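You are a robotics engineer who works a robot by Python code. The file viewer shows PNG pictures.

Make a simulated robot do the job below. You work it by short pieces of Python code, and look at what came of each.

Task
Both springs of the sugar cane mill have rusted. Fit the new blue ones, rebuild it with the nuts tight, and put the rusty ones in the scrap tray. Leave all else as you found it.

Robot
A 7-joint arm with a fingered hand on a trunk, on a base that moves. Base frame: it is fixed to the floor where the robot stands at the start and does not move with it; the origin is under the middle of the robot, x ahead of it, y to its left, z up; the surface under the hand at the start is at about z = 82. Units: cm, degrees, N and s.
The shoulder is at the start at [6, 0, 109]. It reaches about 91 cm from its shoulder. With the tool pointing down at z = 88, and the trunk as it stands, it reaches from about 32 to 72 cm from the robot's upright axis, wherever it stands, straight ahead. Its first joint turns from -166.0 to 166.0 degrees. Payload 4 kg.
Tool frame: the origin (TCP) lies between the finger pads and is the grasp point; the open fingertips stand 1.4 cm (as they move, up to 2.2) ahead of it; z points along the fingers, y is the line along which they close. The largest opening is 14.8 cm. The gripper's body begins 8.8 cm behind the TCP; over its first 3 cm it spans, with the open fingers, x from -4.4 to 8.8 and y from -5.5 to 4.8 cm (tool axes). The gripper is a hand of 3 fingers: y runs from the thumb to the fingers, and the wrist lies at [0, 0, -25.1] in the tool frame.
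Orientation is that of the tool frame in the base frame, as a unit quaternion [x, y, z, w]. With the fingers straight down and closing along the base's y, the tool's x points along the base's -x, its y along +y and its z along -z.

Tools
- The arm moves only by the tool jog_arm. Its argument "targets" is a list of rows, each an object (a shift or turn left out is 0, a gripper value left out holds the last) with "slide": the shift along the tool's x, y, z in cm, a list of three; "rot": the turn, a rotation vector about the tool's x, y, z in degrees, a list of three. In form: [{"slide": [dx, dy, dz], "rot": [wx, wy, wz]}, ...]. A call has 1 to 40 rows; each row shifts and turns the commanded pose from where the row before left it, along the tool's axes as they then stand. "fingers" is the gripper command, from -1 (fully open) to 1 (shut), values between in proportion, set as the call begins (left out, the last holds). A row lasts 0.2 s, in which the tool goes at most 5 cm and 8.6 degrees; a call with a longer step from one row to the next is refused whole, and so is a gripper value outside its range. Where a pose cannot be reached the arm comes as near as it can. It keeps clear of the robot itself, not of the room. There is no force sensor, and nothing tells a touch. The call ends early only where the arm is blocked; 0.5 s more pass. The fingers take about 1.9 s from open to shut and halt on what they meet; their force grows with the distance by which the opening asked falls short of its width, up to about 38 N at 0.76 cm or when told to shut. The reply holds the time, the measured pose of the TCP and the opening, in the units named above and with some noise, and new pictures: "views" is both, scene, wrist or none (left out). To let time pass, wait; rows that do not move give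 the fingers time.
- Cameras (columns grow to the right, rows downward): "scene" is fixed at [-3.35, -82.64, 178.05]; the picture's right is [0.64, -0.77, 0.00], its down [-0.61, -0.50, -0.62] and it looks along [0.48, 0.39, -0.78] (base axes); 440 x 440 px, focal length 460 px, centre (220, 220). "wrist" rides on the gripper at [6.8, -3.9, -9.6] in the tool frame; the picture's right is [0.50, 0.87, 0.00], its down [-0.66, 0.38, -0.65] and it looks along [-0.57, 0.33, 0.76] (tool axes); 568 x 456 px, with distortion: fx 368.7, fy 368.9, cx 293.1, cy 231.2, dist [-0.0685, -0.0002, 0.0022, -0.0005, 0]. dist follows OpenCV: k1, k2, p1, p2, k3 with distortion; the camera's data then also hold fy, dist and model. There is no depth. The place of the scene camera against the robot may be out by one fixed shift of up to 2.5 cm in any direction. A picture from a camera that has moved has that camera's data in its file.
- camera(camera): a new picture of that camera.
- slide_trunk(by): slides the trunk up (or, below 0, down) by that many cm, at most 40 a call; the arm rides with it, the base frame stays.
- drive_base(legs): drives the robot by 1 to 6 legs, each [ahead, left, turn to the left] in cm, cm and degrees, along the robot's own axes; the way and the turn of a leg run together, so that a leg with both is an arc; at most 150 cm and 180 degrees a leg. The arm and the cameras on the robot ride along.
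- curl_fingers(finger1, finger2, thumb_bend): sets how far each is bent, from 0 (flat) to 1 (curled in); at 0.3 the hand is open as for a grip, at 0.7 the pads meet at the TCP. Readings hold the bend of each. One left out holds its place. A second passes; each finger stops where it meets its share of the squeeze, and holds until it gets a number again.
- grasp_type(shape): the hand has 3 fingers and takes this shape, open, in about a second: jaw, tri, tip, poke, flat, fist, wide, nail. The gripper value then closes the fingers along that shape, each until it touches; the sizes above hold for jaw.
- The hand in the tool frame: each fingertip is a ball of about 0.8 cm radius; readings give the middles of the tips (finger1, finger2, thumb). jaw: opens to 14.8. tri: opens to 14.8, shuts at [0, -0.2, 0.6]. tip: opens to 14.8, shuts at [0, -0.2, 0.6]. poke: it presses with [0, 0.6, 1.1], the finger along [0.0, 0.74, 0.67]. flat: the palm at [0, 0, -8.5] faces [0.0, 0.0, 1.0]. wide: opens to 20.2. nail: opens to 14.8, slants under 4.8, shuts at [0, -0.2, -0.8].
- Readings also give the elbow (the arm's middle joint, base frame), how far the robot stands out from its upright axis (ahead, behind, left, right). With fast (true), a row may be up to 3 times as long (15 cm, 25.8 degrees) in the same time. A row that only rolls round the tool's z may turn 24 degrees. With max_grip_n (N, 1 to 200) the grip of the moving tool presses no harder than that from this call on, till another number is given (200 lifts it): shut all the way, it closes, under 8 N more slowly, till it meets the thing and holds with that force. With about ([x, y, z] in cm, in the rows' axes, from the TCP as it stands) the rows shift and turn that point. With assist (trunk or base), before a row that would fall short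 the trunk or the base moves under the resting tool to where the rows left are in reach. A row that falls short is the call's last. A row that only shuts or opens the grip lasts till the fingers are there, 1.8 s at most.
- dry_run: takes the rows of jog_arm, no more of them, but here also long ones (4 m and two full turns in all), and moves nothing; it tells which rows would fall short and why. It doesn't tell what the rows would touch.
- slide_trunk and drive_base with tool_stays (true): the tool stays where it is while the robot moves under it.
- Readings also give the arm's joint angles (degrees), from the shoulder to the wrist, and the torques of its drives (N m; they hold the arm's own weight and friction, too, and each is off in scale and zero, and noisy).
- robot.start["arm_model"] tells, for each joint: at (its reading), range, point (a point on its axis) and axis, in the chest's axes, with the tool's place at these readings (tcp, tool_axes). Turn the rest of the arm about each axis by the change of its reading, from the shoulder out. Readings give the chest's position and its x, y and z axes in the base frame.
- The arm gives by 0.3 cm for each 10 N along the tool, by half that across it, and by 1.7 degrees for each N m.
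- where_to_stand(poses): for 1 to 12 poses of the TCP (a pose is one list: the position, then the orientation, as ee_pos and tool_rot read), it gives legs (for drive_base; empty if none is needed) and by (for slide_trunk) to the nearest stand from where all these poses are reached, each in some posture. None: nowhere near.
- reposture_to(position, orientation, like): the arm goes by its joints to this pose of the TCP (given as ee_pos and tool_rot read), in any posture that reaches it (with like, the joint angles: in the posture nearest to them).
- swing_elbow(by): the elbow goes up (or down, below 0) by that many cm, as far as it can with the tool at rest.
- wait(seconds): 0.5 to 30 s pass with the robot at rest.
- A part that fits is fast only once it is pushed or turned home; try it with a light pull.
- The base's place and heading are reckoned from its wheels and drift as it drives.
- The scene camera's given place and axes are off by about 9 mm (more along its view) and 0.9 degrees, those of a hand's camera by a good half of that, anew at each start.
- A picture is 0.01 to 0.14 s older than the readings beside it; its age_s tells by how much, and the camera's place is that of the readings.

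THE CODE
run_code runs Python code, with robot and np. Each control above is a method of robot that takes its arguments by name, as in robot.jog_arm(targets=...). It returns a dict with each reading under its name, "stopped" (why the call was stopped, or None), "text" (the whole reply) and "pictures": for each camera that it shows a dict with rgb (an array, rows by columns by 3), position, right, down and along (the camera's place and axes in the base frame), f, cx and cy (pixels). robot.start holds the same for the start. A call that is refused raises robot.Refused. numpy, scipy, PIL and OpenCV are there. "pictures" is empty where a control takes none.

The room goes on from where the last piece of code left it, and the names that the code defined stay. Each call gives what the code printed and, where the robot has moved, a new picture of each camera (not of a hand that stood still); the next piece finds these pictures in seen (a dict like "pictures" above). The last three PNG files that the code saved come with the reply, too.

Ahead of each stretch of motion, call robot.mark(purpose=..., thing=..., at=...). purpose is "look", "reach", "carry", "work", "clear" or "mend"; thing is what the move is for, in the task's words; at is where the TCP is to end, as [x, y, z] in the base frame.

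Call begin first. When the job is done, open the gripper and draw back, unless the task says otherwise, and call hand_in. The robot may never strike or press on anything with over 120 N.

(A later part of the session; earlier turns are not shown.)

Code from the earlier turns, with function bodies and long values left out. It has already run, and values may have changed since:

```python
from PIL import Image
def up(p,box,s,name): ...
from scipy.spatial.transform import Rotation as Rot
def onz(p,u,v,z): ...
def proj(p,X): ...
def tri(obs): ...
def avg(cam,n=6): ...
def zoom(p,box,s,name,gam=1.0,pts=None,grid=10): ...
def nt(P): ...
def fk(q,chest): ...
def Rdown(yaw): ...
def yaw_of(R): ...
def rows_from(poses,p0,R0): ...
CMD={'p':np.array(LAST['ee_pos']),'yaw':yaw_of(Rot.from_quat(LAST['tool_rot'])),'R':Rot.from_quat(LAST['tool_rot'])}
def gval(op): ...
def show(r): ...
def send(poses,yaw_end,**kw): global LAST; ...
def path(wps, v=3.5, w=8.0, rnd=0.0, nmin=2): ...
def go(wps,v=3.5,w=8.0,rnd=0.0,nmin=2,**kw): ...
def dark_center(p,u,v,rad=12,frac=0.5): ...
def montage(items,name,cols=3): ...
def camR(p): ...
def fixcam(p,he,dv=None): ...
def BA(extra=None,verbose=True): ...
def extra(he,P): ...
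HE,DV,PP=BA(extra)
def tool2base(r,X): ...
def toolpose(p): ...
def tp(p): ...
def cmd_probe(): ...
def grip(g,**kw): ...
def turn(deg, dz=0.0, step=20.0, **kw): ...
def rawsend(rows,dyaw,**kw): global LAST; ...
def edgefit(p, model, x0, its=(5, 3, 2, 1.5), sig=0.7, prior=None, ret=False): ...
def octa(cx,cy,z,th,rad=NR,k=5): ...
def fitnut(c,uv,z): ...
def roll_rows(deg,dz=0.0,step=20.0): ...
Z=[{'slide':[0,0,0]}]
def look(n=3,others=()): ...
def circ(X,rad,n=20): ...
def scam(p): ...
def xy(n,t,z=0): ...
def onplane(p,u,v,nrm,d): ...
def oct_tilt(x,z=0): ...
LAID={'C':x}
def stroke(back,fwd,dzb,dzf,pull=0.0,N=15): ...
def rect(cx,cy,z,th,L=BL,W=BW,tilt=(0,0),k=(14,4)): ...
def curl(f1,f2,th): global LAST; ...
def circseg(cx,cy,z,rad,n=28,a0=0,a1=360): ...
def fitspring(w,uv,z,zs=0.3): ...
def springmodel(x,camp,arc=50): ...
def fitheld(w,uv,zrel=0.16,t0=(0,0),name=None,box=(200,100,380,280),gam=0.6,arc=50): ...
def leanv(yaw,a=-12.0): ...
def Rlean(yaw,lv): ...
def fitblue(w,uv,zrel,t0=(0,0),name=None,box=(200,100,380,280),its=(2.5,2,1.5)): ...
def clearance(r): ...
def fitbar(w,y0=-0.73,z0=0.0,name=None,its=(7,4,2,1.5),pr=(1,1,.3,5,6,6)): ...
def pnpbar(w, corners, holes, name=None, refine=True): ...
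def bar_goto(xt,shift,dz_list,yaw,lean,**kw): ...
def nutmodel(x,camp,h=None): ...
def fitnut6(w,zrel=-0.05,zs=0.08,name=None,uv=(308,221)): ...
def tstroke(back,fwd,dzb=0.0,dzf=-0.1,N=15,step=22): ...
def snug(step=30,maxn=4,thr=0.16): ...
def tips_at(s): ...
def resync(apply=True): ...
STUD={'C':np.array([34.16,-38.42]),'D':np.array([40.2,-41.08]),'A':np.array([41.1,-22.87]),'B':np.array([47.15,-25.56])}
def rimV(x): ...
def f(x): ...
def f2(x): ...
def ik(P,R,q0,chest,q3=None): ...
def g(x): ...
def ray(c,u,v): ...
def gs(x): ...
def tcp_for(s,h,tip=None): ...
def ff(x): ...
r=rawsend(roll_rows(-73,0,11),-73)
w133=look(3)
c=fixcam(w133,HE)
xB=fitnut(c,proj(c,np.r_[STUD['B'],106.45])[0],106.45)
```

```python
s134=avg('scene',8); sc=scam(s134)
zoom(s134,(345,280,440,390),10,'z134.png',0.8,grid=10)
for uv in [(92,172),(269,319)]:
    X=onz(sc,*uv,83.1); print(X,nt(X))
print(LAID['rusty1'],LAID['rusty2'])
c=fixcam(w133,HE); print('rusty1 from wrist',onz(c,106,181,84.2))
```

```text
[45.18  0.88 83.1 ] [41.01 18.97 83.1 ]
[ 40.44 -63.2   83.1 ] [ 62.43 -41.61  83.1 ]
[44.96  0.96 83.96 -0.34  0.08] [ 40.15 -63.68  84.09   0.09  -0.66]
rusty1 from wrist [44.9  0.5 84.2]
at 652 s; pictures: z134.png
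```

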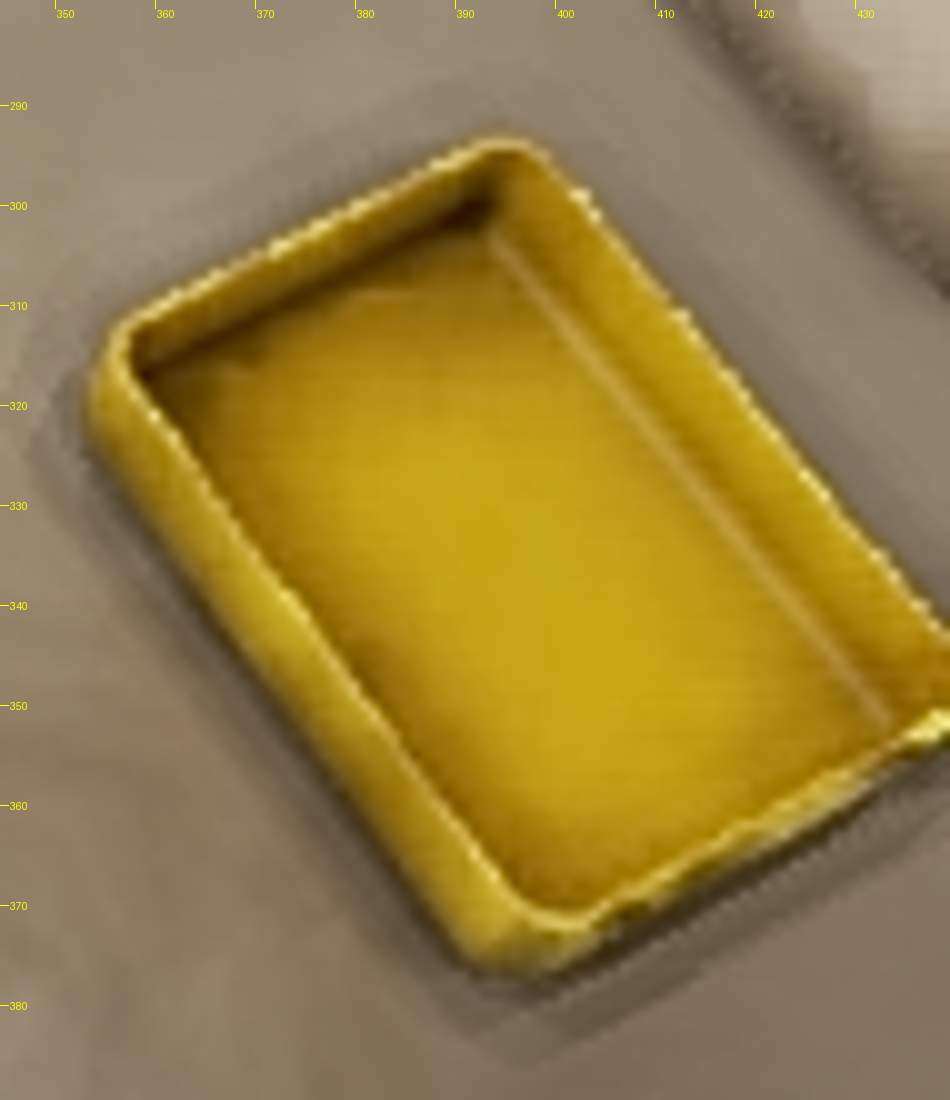

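```python
for z in (84.5,85.0,85.5):
    Cn=np.array([onz(sc,*uv,z) for uv in [(354.3,313.5),(396,291.5),(398,374),(444,349.5)]]); print(z,[np.round(nt(X)[:2],1).tolist() for X in Cn],'centre',Cn.mean(0))
print('floor far edge',[nt(onz(sc,*uv,82.1)) for uv in [(393.5,303),(433,351.5)]],'near outer foot',[nt(onz(sc,*uv,81.85)) for uv in [(355,325),(391,375)]])
robot.mark(purpose='clear',thing='nut',at=[41.13,-22.89,109.8])
grip(gval(4.6),max_grip_n=12)
resync(); p=CMD['p'].copy(); y0=CMD['yaw']; R1=np.array([44.98,0.88])
robot.mark(purpose='reach',thing='rusty spring',at=[44.98,0.88,83.9])
wps=[(p[0],p[1],110.2,y0),(R1[0],R1[1]-6,108.5,-215),(R1[0],R1[1],100,-200),(R1[0],R1[1],87.3,-195)]
poses,y=path(wps,3.5,8.0,2.0); d=robot.dry_run(targets=rows_from(poses,CMD['p'],CMD['R'])); print(len(poses),d['text'])
if d['text'].startswith('every row'):
    r=send(poses,y)
    w135=avg('wrist',3); c=fixcam(w135,HE); print(tp(w135))
    x,E=fitspring(w135,proj(c,np.r_[R1,84.15])[0],84.15)
    zoom(w135,(250,120,370,230),8,'z135.png',0.7,pts=E,grid=10)
```

```text
84.5 [[79.2, -49.4], [91.0, -49.2], [79.0, -64.0], [90.9, -64.3]] centre [ 55.03 -86.11  84.5 ]
85.0 [[79.0, -49.5], [90.6, -49.3], [78.7, -64.1], [90.5, -64.4]] centre [ 54.72 -86.09  85.  ]
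85.5 [[78.7, -49.7], [90.3, -49.5], [78.4, -64.2], [90.2, -64.5]] centre [ 54.42 -86.08  85.5 ]
floor far edge [array([ 90.05, -50.5 ,  82.1 ]), array([ 90.  , -63.27,  82.1 ])] near outer foot [array([ 79.05, -50.88,  81.85]), array([ 78.89, -63.19,  81.85])]
t 653.2 pos [41.09, -23.02, 106.35] cmd [ 41.13 -22.89 106.29] yaw 107.6 cmdyaw -252.0 tilt [ 0.09 -0.07] open 4.62 stopped None
   q [-3.0, 16.7, 4.5, 95.5, -1.3, 67.9, 170.1] tq [-0.29, -12.64, -0.08, -6.14, -0.1, -0.02, -0.03] tips [[2.61, 1.57, 0.49], [-2.7, 1.65, 0.59], [0.09, -3.21, 0.65]] chest z 108.96
robot command [ 41.13 -22.9  106.29] mine [ 41.13 -22.89 106.29] rot diff [ 0.    0.02 -0.45]
14 every row is in reach
fingertips at the last pose, as now bent (base frame): [[47.1, -1.3, 86.8], [42.0, 0.0, 86.7], [45.8, 3.8, 86.7]]
t 656.4 pos [45.07, 0.67, 87.24] cmd [44.98  0.88 87.3 ] yaw 165.2 cmdyaw -195.0 tilt [-0.03 -0.23] open 4.62 stopped None
   q [-20.7, 50.2, 17.1, 76.9, -16.1, 55.5, 145.9] tq [-0.08, -18.98, 1.37, -5.08, -0.07, -0.12, 0.05] tips [[2.61, 1.57, 0.49], [-2.7, 1.65, 0.59], [0.09, -3.21, 0.65]] chest z 108.9
true [44.96  0.62 87.  ] yaw 165.10 tilt [-0.09 -0.25]
spring top [44.81  0.73 83.76] nt [40.73 18.68 83.76] in tool [-0.18 -0.08  3.24] px [300.72 174.82] err 0.28 n 54
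at 656 s; pictures: scene, wrist, z135.png
```

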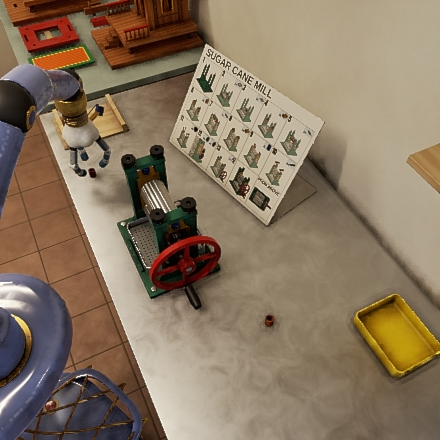

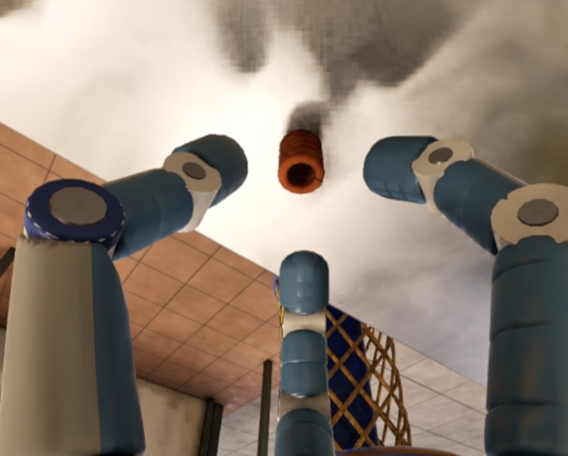

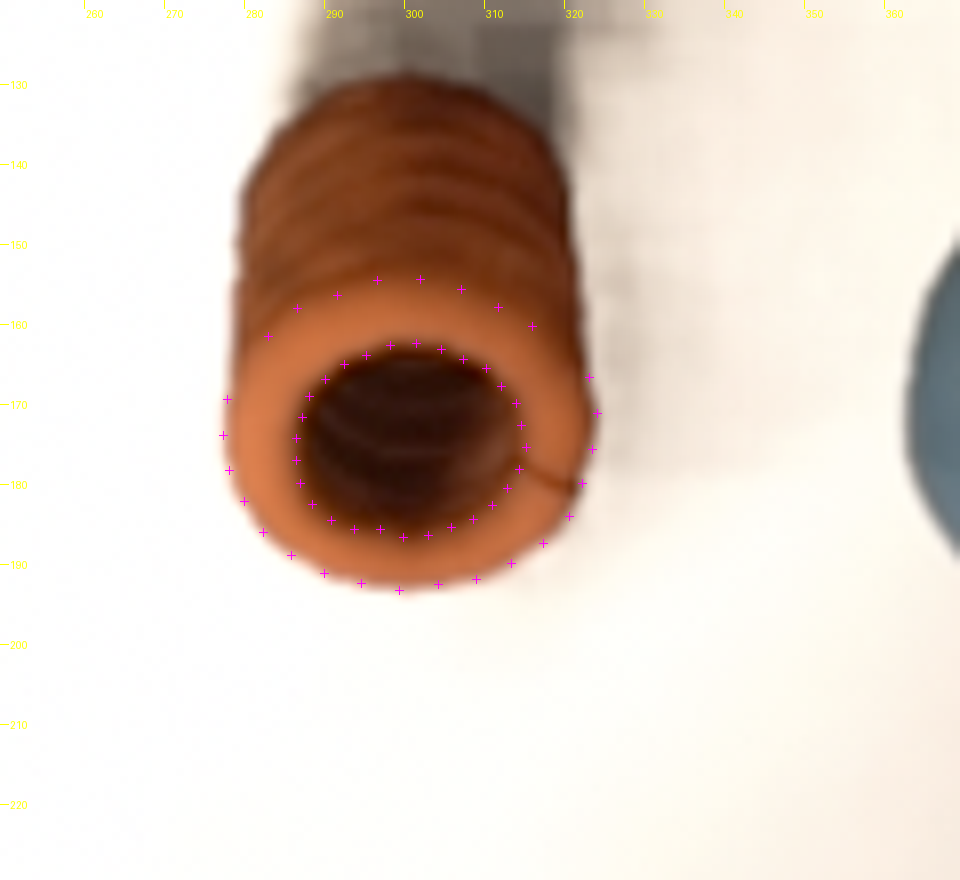

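```python
resync(); P,R=toolpose(w135); tg=CMD['p'][:2]+(x-P)[:2]*0.9
r=go([(tg[0],tg[1],86.3,-195),(tg[0],tg[1],83.8,-195)],v=1.1)
w=avg('wrist',2); x,E=fitspring(w,(305,230),84.05)
P,R=toolpose(w); off=R.inv().apply(x-P)
if np.hypot(off[0],off[1])<0.35:
    r=grip(1.0,max_grip_n=8)
    w136=avg('wrist',3); x,E=fitspring(w136,(305,230),84.05)
    zoom(w136,(230,140,380,290),6,'z136.png',0.7,pts=E,grid=10)
```

```text
robot command [44.96  0.86 87.29] mine [44.98  0.88 87.3 ] rot diff [ 0.   -0.   -0.01]
t 657.8 pos [44.85, 1.01, 83.9] cmd [44.82  0.96 83.8 ] yaw 165.2 cmdyaw -195.0 tilt [-0.03 -0.23] open 4.62 stopped None
   q [-21.6, 53.2, 16.0, 77.5, -16.4, 51.7, 146.5] tq [-0.58, -18.4, 1.12, -5.4, -0.08, -0.04, 0.0] tips [[2.61, 1.57, 0.49], [-2.7, 1.65, 0.59], [0.09, -3.21, 0.65]] chest z 108.9
spring top [44.64  0.9  84.02] nt [40.52 18.77 84.02] in tool [-0.22  0.   -0.21] px [302.8  231.61] err 0.36 n 24
t 659.7 pos [44.86, 1.04, 83.85] cmd [44.82  0.96 83.8 ] yaw 165.1 cmdyaw -195.0 tilt [-0.03 -0.23] open 1.5 stopped None
   q [-21.7, 53.3, 16.0, 77.4, -16.4, 51.7, 146.5] tq [-0.3, -19.03, 1.52, -5.2, -0.07, 0.0, 0.01] tips [[1.53, 0.86, 0.48], [-1.24, 0.6, 0.57], [0.01, -1.31, 0.5]] chest z 108.9
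spring top [44.9   0.79 84.09] nt [40.79 18.77 84.09] in tool [ 0.02  0.06 -0.24] px [308.08 228.08] err 0.55 n 18
at 660 s; pictures: scene, wrist, z136.png
```

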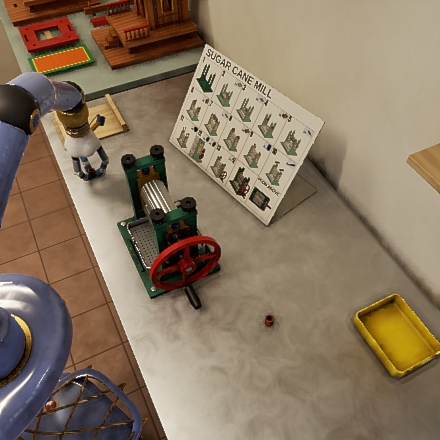

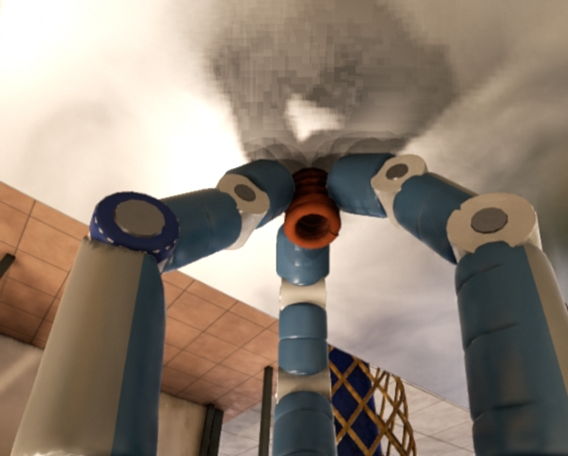

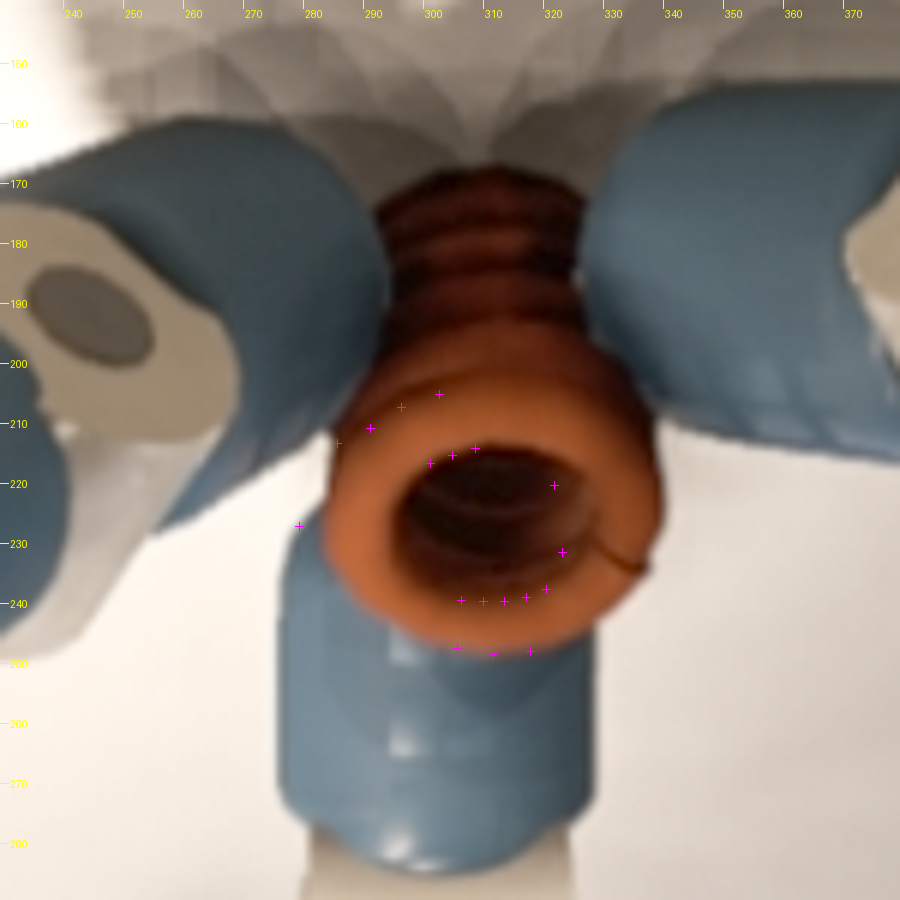

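```python
SH=np.array([-3.05,-27.9])
def wpl(n,t,z,lam,yaw=-195):
    X=xy(n,t,z); az=np.arctan2(X[1]-SH[1],X[0]-SH[0]); return (X[0],X[1],z,yaw,lam*np.sin(az),-lam*np.cos(az),0)
resync(); p=CMD['p'].copy()
END1=wpl(84.0,-54.7,85.6,42); print(END1)
robot.mark(purpose='carry',thing='rusty spring',at=[float(v) for v in END1[:3]])
r=go([(p[0],p[1],88.5,-195)],v=1.3)
wc=avg('wrist',2); x,E=fitspring(wc,(311,226),88.7)
wps=[wpl(43,18,98,0),wpl(52,10,108,6),wpl(63,-3,108.5,18),wpl(69,-25,106,30),wpl(81,-51,95,42),wpl(83.6,-54.4,89.5,42)]
poses,y=path(wps,3.2,5,4.0); d=robot.dry_run(targets=rows_from(poses+[(np.array(END1[:3]),poses[-1][1])],CMD['p'],CMD['R'])); print(len(poses),d['text'])
print([round(float(np.linalg.norm(P_+R_.apply([0,0,-25.1])-[*SH,109])),1) for P_,R_ in poses])
if d['text'].startswith('every row') and 1.2<r['opening']<2.0 and len(poses)<=40:
    r=send(poses,y)
    w137=avg('wrist',3); c=fixcam(w137,HE); print(tp(w137))
    Cn=np.array([xy(79.1,-49.45,84.8),xy(90.8,-49.25,84.8),xy(90.7,-64.35,84.8),xy(78.85,-64.05,84.8)])
    pts=np.concatenate([np.linspace(Cn[i],Cn[(i+1)%4],8) for i in range(4)])
    zoom(w137,(0,0,568,456),2,'z137.png',0.8,pts=proj(c,pts),grid=40)
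```

```text
robot command [44.85  0.94 83.81] mine [44.82  0.96 83.8 ] rot diff [-0.02 -0.03  0.01]
(np.float64(54.92260096729533), np.float64(-83.85462362319235), 85.6, -195, np.float64(-29.167864326524864), np.float64(-30.21978971848478), 0)
t 661.2 pos [44.86, 0.86, 88.51] cmd [44.85  0.94 88.5 ] yaw 165.1 cmdyaw -195.0 tilt [-0.03 -0.23] open 1.51 stopped None
   q [-20.2, 49.0, 18.3, 77.2, -16.6, 56.6, 146.6] tq [-0.28, -18.44, 1.7, -5.62, 0.0, 0.08, -0.05] tips [[1.53, 0.86, 0.48], [-1.24, 0.6, 0.57], [0.01, -1.31, 0.5]] chest z 109.02
spring top [45.01  0.72 88.83] nt [40.92 18.75 88.83] in tool [ 0.25  0.07 -0.41] px [312.11 226.84] err 0.42 n 51
34 every row is in reach
fingertips at the last pose, as now bent (base frame): [[56.0, -85.0, 86.4], [54.0, -84.5, 84.7], [55.6, -82.9, 84.8]]
[56.3, 56.8, 57.5, 58.0, 58.2, 58.3, 58.6, 58.9, 58.9, 58.4, 57.8, 57.4, 57.0, 56.5, 55.7, 54.8, 53.9, 53.1, 52.5, 52.0, 51.7, 51.8, 52.2, 52.7, 53.3, 54.1, 55.0, 56.0, 57.1, 58.4, 59.7, 61.2, 62.6, 63.3]
t 668.5 pos [54.5, -83.29, 89.45] cmd [ 54.68 -83.42  89.5 ] yaw 158.7 cmdyaw -195.0 tilt [ 27.86 -26.36] open 1.58 stopped None
   q [48.4, 67.0, 11.3, 49.3, -19.5, 22.8, 72.0] tq [-0.81, -22.85, 0.6, -6.29, -0.19, -0.81, 0.04] tips [[1.53, 0.86, 0.48], [-1.29, 0.7, 0.51], [0.01, -1.31, 0.5]] chest z 108.95
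true [ 54.56 -83.41  89.43] yaw 158.52 tilt [ 27.76 -26.52]
at 668 s; pictures: scene, wrist, z137.png
```

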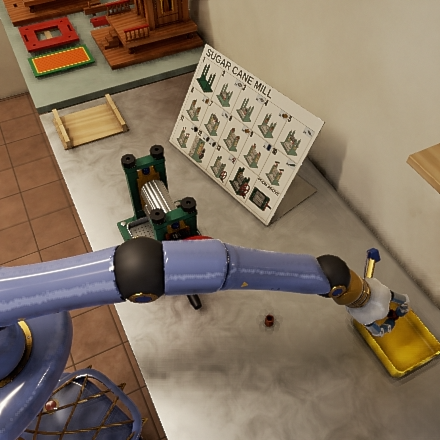

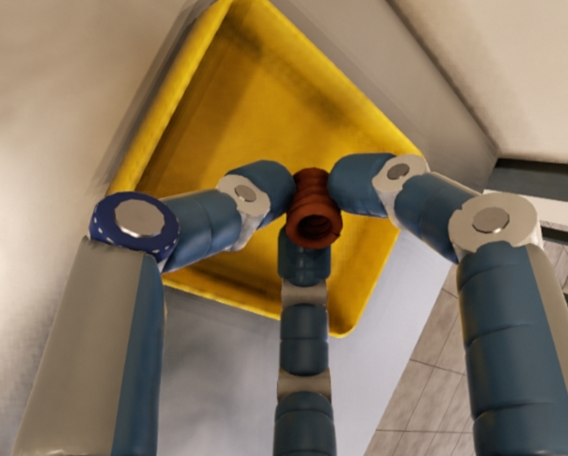

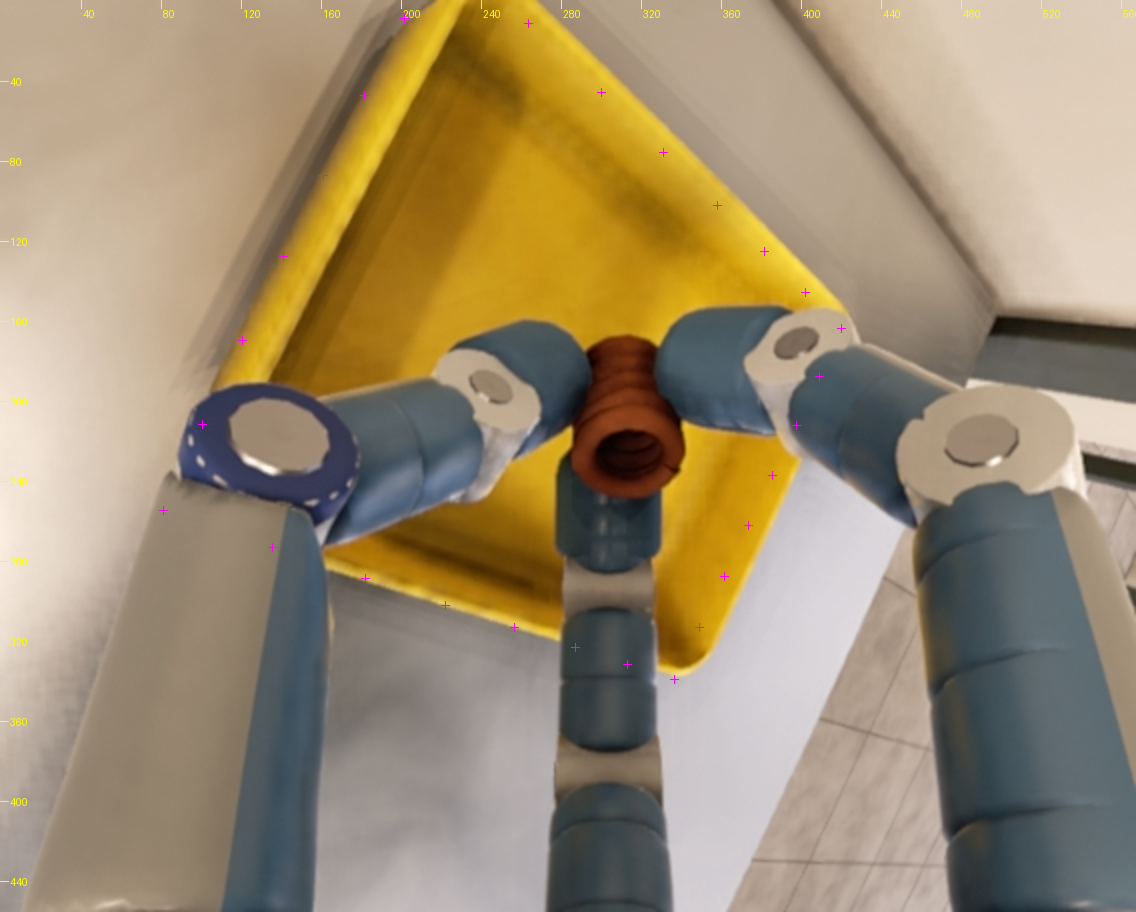

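```python
RIM=np.array([xy(79.6,-49.2,84.9),xy(91.2,-49.0,84.9),xy(91.0,-64.1,84.9),xy(79.2,-63.8,84.9)])
RP=np.concatenate([np.linspace(RIM[i],RIM[(i+1)%4],60) for i in range(4)])
def handpts(op):
    prof=np.array([[1.5+op,0.6,0.85],[2.9+0.8*op,-1.2,1.2],[5.1+0.5*op,-4.2,1.35],[4.0,-9,1.3]])
    pr=np.concatenate([np.linspace(prof[i],prof[i+1],8) for i in range(3)])
    return np.concatenate([np.c_[pr[:,0]*np.cos(a),pr[:,0]*np.sin(a),pr[:,1],pr[:,2]] for a in np.radians([30,150,270])])
def rimclear(wp,op=0.8):
    R_=Rot.from_rotvec(np.radians(wp[4:]))*Rdown(wp[3]); H=handpts(op); X=R_.apply(H[:,:3])+wp[:3]
    d=np.linalg.norm(X[:,None]-RP[None],axis=2).min(1)-H[:,3]
    sp=R_.apply([0.1,0,2.0])+wp[:3]
    return 'rim %.2f floor %.2f springlow %.2f wrist %.1f'%(d.min(),(X[:,2]-H[:,3]).min()-82.15,sp[2]-0.63-82.15,np.linalg.norm(np.array(wp[:3])+R_.apply([0,0,-25.1])-[*SH,109]))
for n,t in [(84.5,-54.7),(85,-55.5),(85,-57.5),(84.5,-58.5),(84,-59)]:
    for z in (85.0,85.5,86):
        print(n,t,z,rimclear(wpl(n,t,z,42)))
```

```text
84.5 -54.7 85.0 rim -0.59 floor 0.76 springlow 0.79 wrist 64.5
84.5 -54.7 85.5 rim -0.11 floor 1.26 springlow 1.29 wrist 64.4
84.5 -54.7 86 rim 0.32 floor 1.76 springlow 1.79 wrist 64.4
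85 -55.5 85.0 rim -0.36 floor 0.77 springlow 0.79 wrist 65.2
85 -55.5 85.5 rim 0.11 floor 1.27 springlow 1.29 wrist 65.2
85 -55.5 86 rim 0.55 floor 1.77 springlow 1.79 wrist 65.1
85 -57.5 85.0 rim -0.28 floor 0.77 springlow 0.79 wrist 65.9
85 -57.5 85.5 rim 0.18 floor 1.27 springlow 1.29 wrist 65.9
85 -57.5 86 rim 0.62 floor 1.77 springlow 1.79 wrist 65.9
84.5 -58.5 85.0 rim -0.45 floor 0.75 springlow 0.79 wrist 65.8
84.5 -58.5 85.5 rim 0.02 floor 1.25 springlow 1.29 wrist 65.8
84.5 -58.5 86 rim 0.46 floor 1.75 springlow 1.79 wrist 65.8
84 -59 85.0 rim -0.64 floor 0.74 springlow 0.79 wrist 65.6
84 -59 85.5 rim -0.17 floor 1.24 springlow 1.29 wrist 65.5
84 -59 86 rim 0.28 floor 1.74 springlow 1.79 wrist 65.5
at 668 s; pictures: none, as the robot has not moved
```

```python
def ev(wp,op=0.7):
    R_=Rot.from_rotvec(np.radians(wp[4:]))*Rdown(wp[3]); H=handpts(op); X=R_.apply(H[:,:3])+wp[:3]
    d=np.linalg.norm(X[:,None]-RP[None,::2],axis=2).min(1)-H[:,3]
    return d.min(),np.linalg.norm(np.array(wp[:3])+R_.apply([0,0,-25.1])-[*SH,109])
res=[]
for lam in (30,33,36,39,42):
  for yaw in (-180,-195,-210):
    for n in (82.5,83.5,84.5,85.5,86.5):
      for t in (-52.5,-53.5,-54.5,-55.5,-57,-58.5):
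        if ev(wpl(n,t,85.3,lam,yaw))[1]>65.7: continue
        for z in np.arange(84.7,86.6,0.2):
            d_,wd=ev(wpl(n,t,z,lam,yaw))
            if d_>0.45: res.append((round(z,1),lam,yaw,n,t,round(d_,2),round(wd,1))); break
res.sort()
for q in res[:25]: print(q)
print([q for q in res if q[4]<=-57][:8])
```

```text
(np.float64(85.7), 39, -180, 84.5, -55.5, np.float64(0.46), np.float64(65.6))
(np.float64(85.7), 42, -195, 85.5, -55.5, np.float64(0.51), np.float64(65.6))
(np.float64(85.9), 39, -195, 84.5, -55.5, np.float64(0.47), np.float64(65.6))
(np.float64(85.9), 42, -180, 84.5, -57, np.float64(0.52), np.float64(65.2))
(np.float64(86.1), 36, -180, 83.5, -54.5, np.float64(0.54), np.float64(65.3))
(np.float64(86.1), 39, -195, 84.5, -54.5, np.float64(0.61), np.float64(65.3))
(np.float64(86.1), 39, -180, 83.5, -57, np.float64(0.48), np.float64(65.2))
(np.float64(86.1), 39, -180, 83.5, -55.5, np.float64(0.49), np.float64(64.7))
(np.float64(86.1), 42, -195, 84.5, -57, np.float64(0.53), np.float64(65.2))
(np.float64(86.1), 42, -195, 84.5, -55.5, np.float64(0.48), np.float64(64.7))
(np.float64(86.1), 42, -195, 85.5, -54.5, np.float64(0.56), np.float64(65.3))
(np.float64(86.1), 42, -180, 84.5, -55.5, np.float64(0.56), np.float64(64.7))
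(np.float64(86.1), 42, -180, 85.5, -55.5, np.float64(0.57), np.float64(65.6))
(np.float64(86.3), 33, -180, 82.5, -54.5, np.float64(0.46), np.float64(65.4))
(np.float64(86.3), 36, -195, 83.5, -54.5, np.float64(0.5), np.float64(65.3))
(np.float64(86.3), 39, -195, 83.5, -57, np.float64(0.45), np.float64(65.2))
(np.float64(86.3), 39, -180, 83.5, -54.5, np.float64(0.53), np.float64(64.3))
(np.float64(86.3), 39, -180, 84.5, -54.5, np.float64(0.54), np.float64(65.3))
(np.float64(86.3), 42, -195, 84.5, -54.5, np.float64(0.63), np.float64(64.3))
(np.float64(86.5), 33, -180, 82.5, -53.5, np.float64(0.49), np.float64(65.1))
(np.float64(86.5), 36, -195, 83.5, -53.5, np.float64(0.6), np.float64(65.0))
(np.float64(86.5), 36, -180, 82.5, -57, np.float64(0.51), np.float64(65.3))
(np.float64(86.5), 36, -180, 82.5, -55.5, np.float64(0.5), np.float64(64.7))
(np.float64(86.5), 36, -180, 82.5, -54.5, np.float64(0.49), np.float64(64.4))
(np.float64(86.5), 39, -210, 85.5, -52.5, np.float64(0.54), np.float64(65.5))
[(np.float64(85.9), 42, -180, 84.5, -57, np.float64(0.52), np.float64(65.2)), (np.float64(86.1), 39, -180, 83.5, -57, np.float64(0.48), np.float64(65.2)), (np.float64(86.1), 42, -195, 84.5, -57, np.float64(0.53), np.float64(65.2)), (np.float64(86.3), 39, -195, 83.5, -57, np.float64(0.45), np.float64(65.2)), (np.float64(86.5), 36, -180, 82.5, -57, np.float64(0.51), np.float64(65.3)), (np.float64(86.5), 42, -195, 83.5, -58.5, np.float64(0.56), np.float64(64.8)), (np.float64(86.5), 42, -195, 83.5, -57, np.float64(0.52), np.float64(64.3)), (np.float64(86.5), 42, -180, 83.5, -58.5, np.float64(0.6), np.float64(64.8))]
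at 668 s; pictures: none, as the robot has not moved
```

```python
resync()
W1=wpl(85.2,-55.4,85.85,42)
poses,y=path([W1],1.2,5); d=robot.dry_run(targets=rows_from(poses,CMD['p'],CMD['R'])); print(d['text'])
if d['text'].startswith('every row'):
    r=send(poses,y)
    robot.mark(purpose='clear',thing='rusty spring',at=[float(v) for v in W1[:3]])
    r=grip(gval(3.1))
    w138=avg('wrist',3)
```

```text
robot command [ 54.66 -83.43  89.5 ] mine [ 54.68 -83.42  89.5 ] rot diff [-0.    0.03  0.  ]
every row is in reach
fingertips at the last pose, as now bent (base frame): [[56.9, -86.1, 86.6], [54.8, -85.7, 85.0], [56.4, -84.0, 85.0]]
t 669.9 pos [55.72, -84.88, 85.78] cmd [ 55.74 -84.98  85.85] yaw 158.5 cmdyaw -195.0 tilt [ 27.8  -26.49] open 1.5 stopped None
   q [47.8, 77.1, 12.8, 35.2, -18.8, 26.6, 68.7] tq [-0.44, -23.63, 0.6, -6.26, -0.09, -0.85, 0.02] tips [[1.44, 0.87, 0.63], [-1.29, 0.7, 0.51], [0.01, -1.31, 0.5]] chest z 108.95
t 671.1 pos [55.55, -84.87, 85.78] cmd [ 55.74 -84.98  85.85] yaw 158.5 cmdyaw -195.0 tilt [ 27.79 -26.61] open 3.22 stopped None
   q [47.8, 77.0, 12.8, 35.3, -18.9, 26.5, 68.8] tq [-0.39, -22.66, 0.85, -6.45, -0.08, -0.75, -0.02] tips [[2.12, 1.2, 0.51], [-1.94, 1.16, 0.58], [0.03, -2.29, 0.43]] chest z 108.95
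at 671 s; pictures: scene, wrist
```

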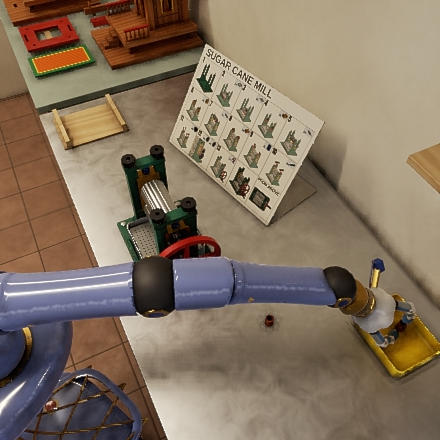

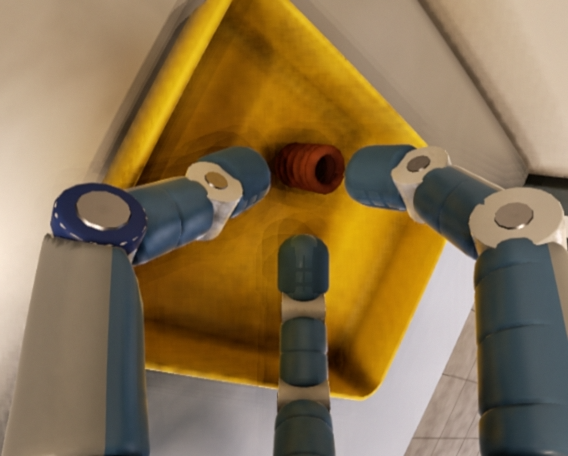

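```python
print('first spring at nt',nt(onz(fixcam(w138,HE),324,168,84.4)))
resync(); R2=np.array([40.2,-63.6])
robot.mark(purpose='reach',thing='rusty spring',at=[40.2,-63.6,83.8])
wps=[wpl(82.5,-54.3,91,41),wpl(66,-44.3,92.5,8),(R2[0],R2[1],90,-195),(R2[0],R2[1],87.2,-195)]
poses,y=path(wps,3.2,6,2.5); d=robot.dry_run(targets=rows_from(poses,CMD['p'],CMD['R'])); print(len(poses),d['text'])
if d['text'].startswith('every row'):
    r=send(poses,y,fingers=gval(4.2))
    w139=avg('wrist',3); c=fixcam(w139,HE); print(tp(w139))
    x,E=fitspring(w139,proj(c,np.r_[R2,84.1])[0],84.1)
    zoom(w139,(250,120,370,230),8,'z139.png',0.7,pts=E,grid=10)
```

```text
first spring at nt [ 87.61 -56.23  84.4 ]
robot command [ 55.71 -84.94  85.8 ] mine [ 55.74 -84.98  85.85] rot diff [ 0.01  0.02 -0.02]
12 every row is in reach
fingertips at the last pose, as now bent (base frame): [[41.9, -65.3, 86.7], [38.0, -64.2, 86.6], [40.8, -61.4, 86.7]]
t 673.9 pos [40.17, -63.5, 87.18] cmd [ 40.2 -63.6  87.2] yaw 164.9 cmdyaw -195.0 tilt [ 0.11 -0.02] open 4.38 stopped None
   q [47.8, 49.7, 14.1, 77.3, -13.1, 54.5, 73.9] tq [0.12, -19.03, 1.08, -5.19, -0.03, -0.07, -0.05] tips [[2.54, 1.44, 0.66], [-2.52, 1.35, 0.57], [-0.04, -2.85, 0.47]] chest z 108.96
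true [ 40.23 -63.75  87.03] yaw 165.01 tilt [ 0.11 -0.14]
spring top [ 40.   -63.65  83.83] nt [ 62.22 -42.2   83.83] in tool [-0.24 -0.04  3.2 ] px [300.79 177.07] err 0.26 n 51
at 674 s; pictures: scene, wrist, z139.png
```

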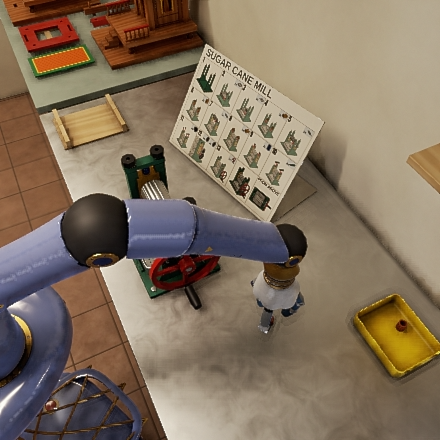

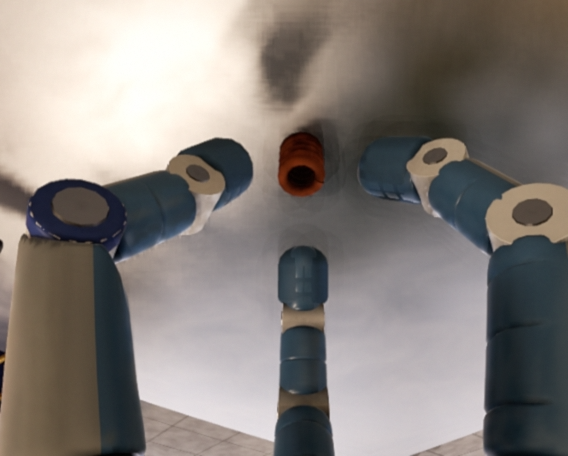

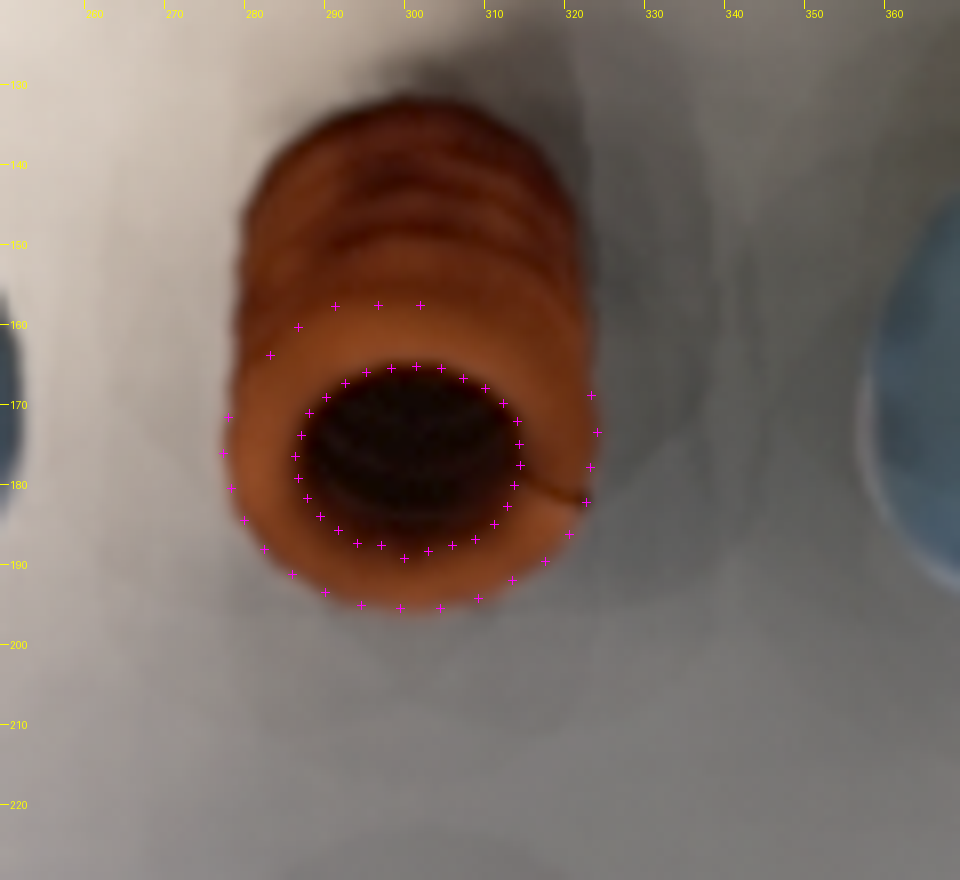

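```python
resync(); P,R=toolpose(w139); tg=CMD['p'][:2]+(x-P)[:2]*1.1
r=go([(tg[0],tg[1],86.3,-195),(tg[0],tg[1],83.8,-195)],v=1.1)
w=avg('wrist',2); x,E=fitspring(w,(304,231),84.05)
P,R=toolpose(w); off=R.inv().apply(x-P)
W2=wpl(84.0,-58.3,86.3,42); print(ev(W2,0.8))
if np.hypot(off[0],off[1])<0.4:
    r=grip(1.0,max_grip_n=8)
    if 1.2<r['opening']<2.0:
        resync(); p=CMD['p'].copy()
        robot.mark(purpose='carry',thing='rusty spring',at=[float(v) for v in W2[:3]])
        wps=[(p[0],p[1],90,-195),wpl(68,-46.5,93,12),wpl(81.5,-57,91.5,41),wpl(83.6,-58.1,88.3,42)]
        poses,y=path(wps,2.8,5,2.5); d=robot.dry_run(targets=rows_from(poses+[(np.array(W2[:3]),poses[-1][1])],CMD['p'],CMD['R'])); print(len(poses),d['text'])
        if d['text'].startswith('every row'):
            r=send(poses,y); w140=avg('wrist',2)
```

```text
robot command [ 40.2  -63.61  87.25] mine [ 40.2 -63.6  87.2] rot diff [0.01 0.01 0.  ]
t 675.3 pos [39.93, -63.43, 83.77] cmd [ 39.96 -63.51  83.8 ] yaw 164.8 cmdyaw -195.0 tilt [ 0.11 -0.02] open 4.38 stopped None
   q [47.4, 52.4, 13.1, 78.7, -13.4, 50.3, 74.1] tq [-0.38, -19.55, 1.1, -4.9, -0.07, -0.04, -0.01] tips [[2.54, 1.44, 0.66], [-2.52, 1.35, 0.57], [-0.04, -2.85, 0.47]] chest z 108.96
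spring top [ 39.87 -63.49  83.99] nt [ 62.03 -42.11  83.99] in tool [-0.05 -0.01 -0.29] px [305.21 229.7 ] err 0.23 n 14
(np.float64(0.5267616450679047), np.float64(65.21934872563224))
t 677.0 pos [39.94, -63.44, 83.75] cmd [ 39.96 -63.51  83.8 ] yaw 164.9 cmdyaw -195.0 tilt [ 0.11 -0.02] open 1.77 stopped None
   q [47.4, 52.4, 13.1, 78.7, -13.4, 50.3, 74.1] tq [-0.43, -18.71, 1.11, -5.34, -0.09, -0.05, -0.01] tips [[1.33, 0.79, 0.43], [-1.23, 0.75, 0.49], [0.01, -1.52, 0.48]] chest z 108.96
robot command [ 39.99 -63.47  83.76] mine [ 39.96 -63.51  83.8 ] rot diff [ 0.01  0.01 -0.01]
14 every row is in reach
fingertips at the last pose, as now bent (base frame): [[54.5, -88.3, 87.0], [52.4, -87.9, 85.5], [54.2, -86.0, 85.4]]
t 680.3 pos [53.24, -86.89, 88.15] cmd [ 53.19 -86.81  88.3 ] yaw 158.1 cmdyaw -195.0 tilt [ 26.37 -27.66] open 1.65 stopped None
   q [49.5, 73.1, 10.5, 39.0, -16.4, 26.8, 66.5] tq [-0.76, -22.48, 0.44, -6.75, -0.11, -0.86, 0.03] tips [[1.33, 0.79, 0.43], [-1.23, 0.75, 0.49], [0.0, -1.6, 0.48]] chest z 109.01
at 680 s; pictures: scene, wrist
```

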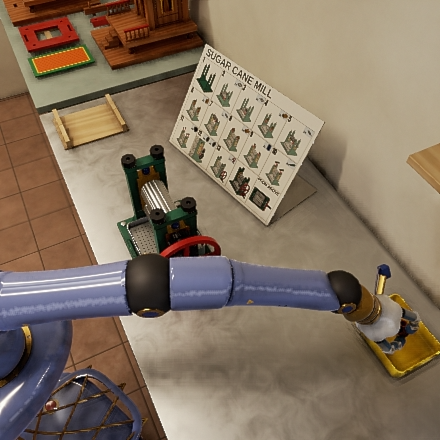

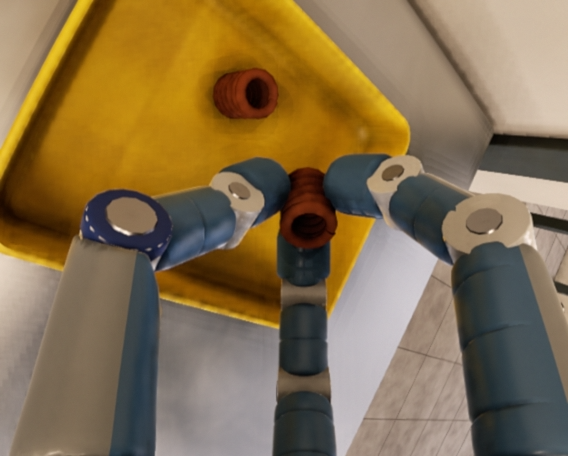

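```python
resync()
r=go([W2],v=1.2,w=5)
FIN=wpl(56,-52,104,0)
robot.mark(purpose='clear',thing='rusty spring',at=[float(v) for v in FIN[:3]])
r=grip(gval(3.1))
w141=avg('wrist',2); zoom(w141,(0,0,568,456),1.5,'z141.png',0.8,grid=0)
```

```text
robot command [ 53.19 -86.87  88.34] mine [ 53.19 -86.81  88.3 ] rot diff [-0.01 -0.01  0.01]
t 681.5 pos [53.49, -87.1, 86.23] cmd [ 53.48 -87.15  86.3 ] yaw 158.1 cmdyaw -195.0 tilt [ 26.37 -27.66] open 1.65 stopped None
   q [49.2, 76.8, 10.6, 34.9, -16.2, 27.1, 65.8] tq [-0.57, -23.77, 0.18, -6.66, -0.16, -0.86, 0.03] tips [[1.33, 0.79, 0.43], [-1.23, 0.75, 0.49], [0.0, -1.6, 0.48]] chest z 109.01
t 682.7 pos [53.49, -87.1, 86.23] cmd [ 53.48 -87.15  86.3 ] yaw 157.9 cmdyaw -195.0 tilt [ 26.31 -27.78] open 3.09 stopped None
   q [49.2, 76.8, 10.6, 34.9, -16.2, 27.1, 65.8] tq [-0.39, -22.81, 0.72, -6.61, -0.1, -0.75, 0.0] tips [[2.0, 1.1, 0.59], [-2.06, 1.06, 0.61], [-0.04, -2.3, 0.46]] chest z 109.01
at 683 s; pictures: scene, wrist, z141.png
```

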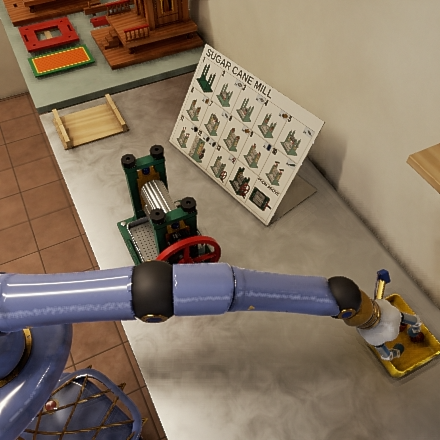

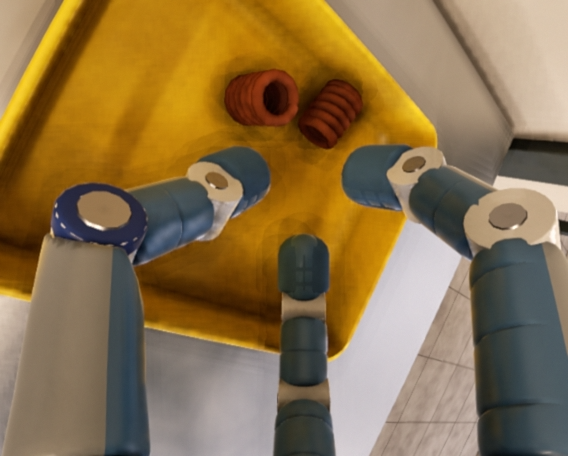

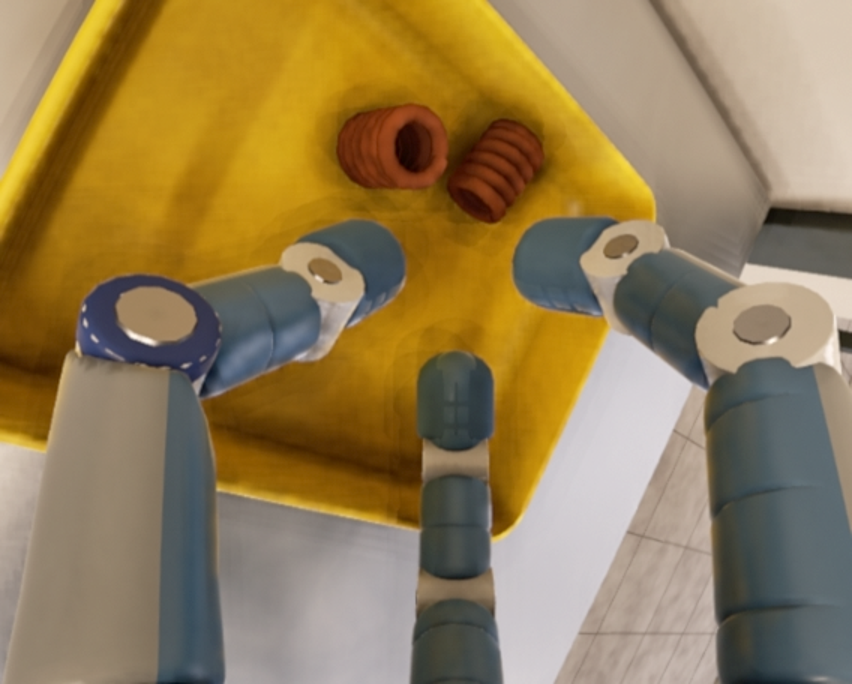

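```python
resync()
FIN=wpl(52,-66,100,0)
robot.mark(purpose='clear',thing='rusty spring',at=[float(v) for v in FIN[:3]])
r=go([wpl(80.5,-57.5,93,40)],v=3.0,w=6)
poses,y=path([FIN],3.5,6); d=robot.dry_run(targets=rows_from(poses,CMD['p'],CMD['R'])); print(d['text'])
if d['text'].startswith('every row'):
    r=send(poses,y,fingers=-1.0,max_grip_n=200)
s142=avg('scene',8)
zoom(s142,(100,130,240,320),6,'z142.png',0.7,grid=0)
zoom(s142,(340,280,440,390),6,'z142b.png',0.8,grid=0)
first=robot.start['pictures']['scene']
im=Image.new('RGB',(1320,660)); im.paste(Image.fromarray(first['rgb']).resize((660,660),Image.LANCZOS),(0,0)); im.paste(Image.fromarray(s142['rgb']).resize((660,660),Image.LANCZOS),(660,0)); im.save('z142c.png')
```

```text
robot command [ 53.46 -87.12  86.3 ] mine [ 53.48 -87.15  86.3 ] rot diff [ 0.   -0.01 -0.  ]
t 683.9 pos [50.48, -84.79, 92.93] cmd [ 50.59 -85.01  93.  ] yaw 158.6 cmdyaw -195.0 tilt [ 25.24 -26.98] open 3.11 stopped None
   q [51.5, 60.8, 11.2, 54.3, -18.3, 25.8, 68.8] tq [-0.25, -21.1, 1.0, -6.58, 0.0, -0.66, -0.04] tips [[2.0, 1.1, 0.59], [-2.02, 1.14, 0.68], [-0.04, -2.3, 0.46]] chest z 108.81
every row is in reach
fingertips at the last pose, as now bent (base frame): [[22.7, -82.9, 99.4], [18.8, -82.0, 99.4], [21.6, -79.1, 99.5]]
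t 686.5 pos [20.87, -81.31, 100.09] cmd [ 21.08 -81.34 100.  ] yaw 165.1 cmdyaw -195.0 tilt [ 0.34 -0.04] open 14.75 stopped None
   q [74.1, 45.4, 16.3, 61.3, -11.7, 74.5, 45.4] tq [-0.67, -18.3, 0.96, -6.02, -0.14, 0.09, 0.01] tips [[7.1, 4.05, 0.55], [-7.18, 4.09, 0.59], [-0.01, -8.14, 0.6]] chest z 108.96
at 687 s; pictures: scene, wrist, z142.png, z142b.png, z142c.png
```

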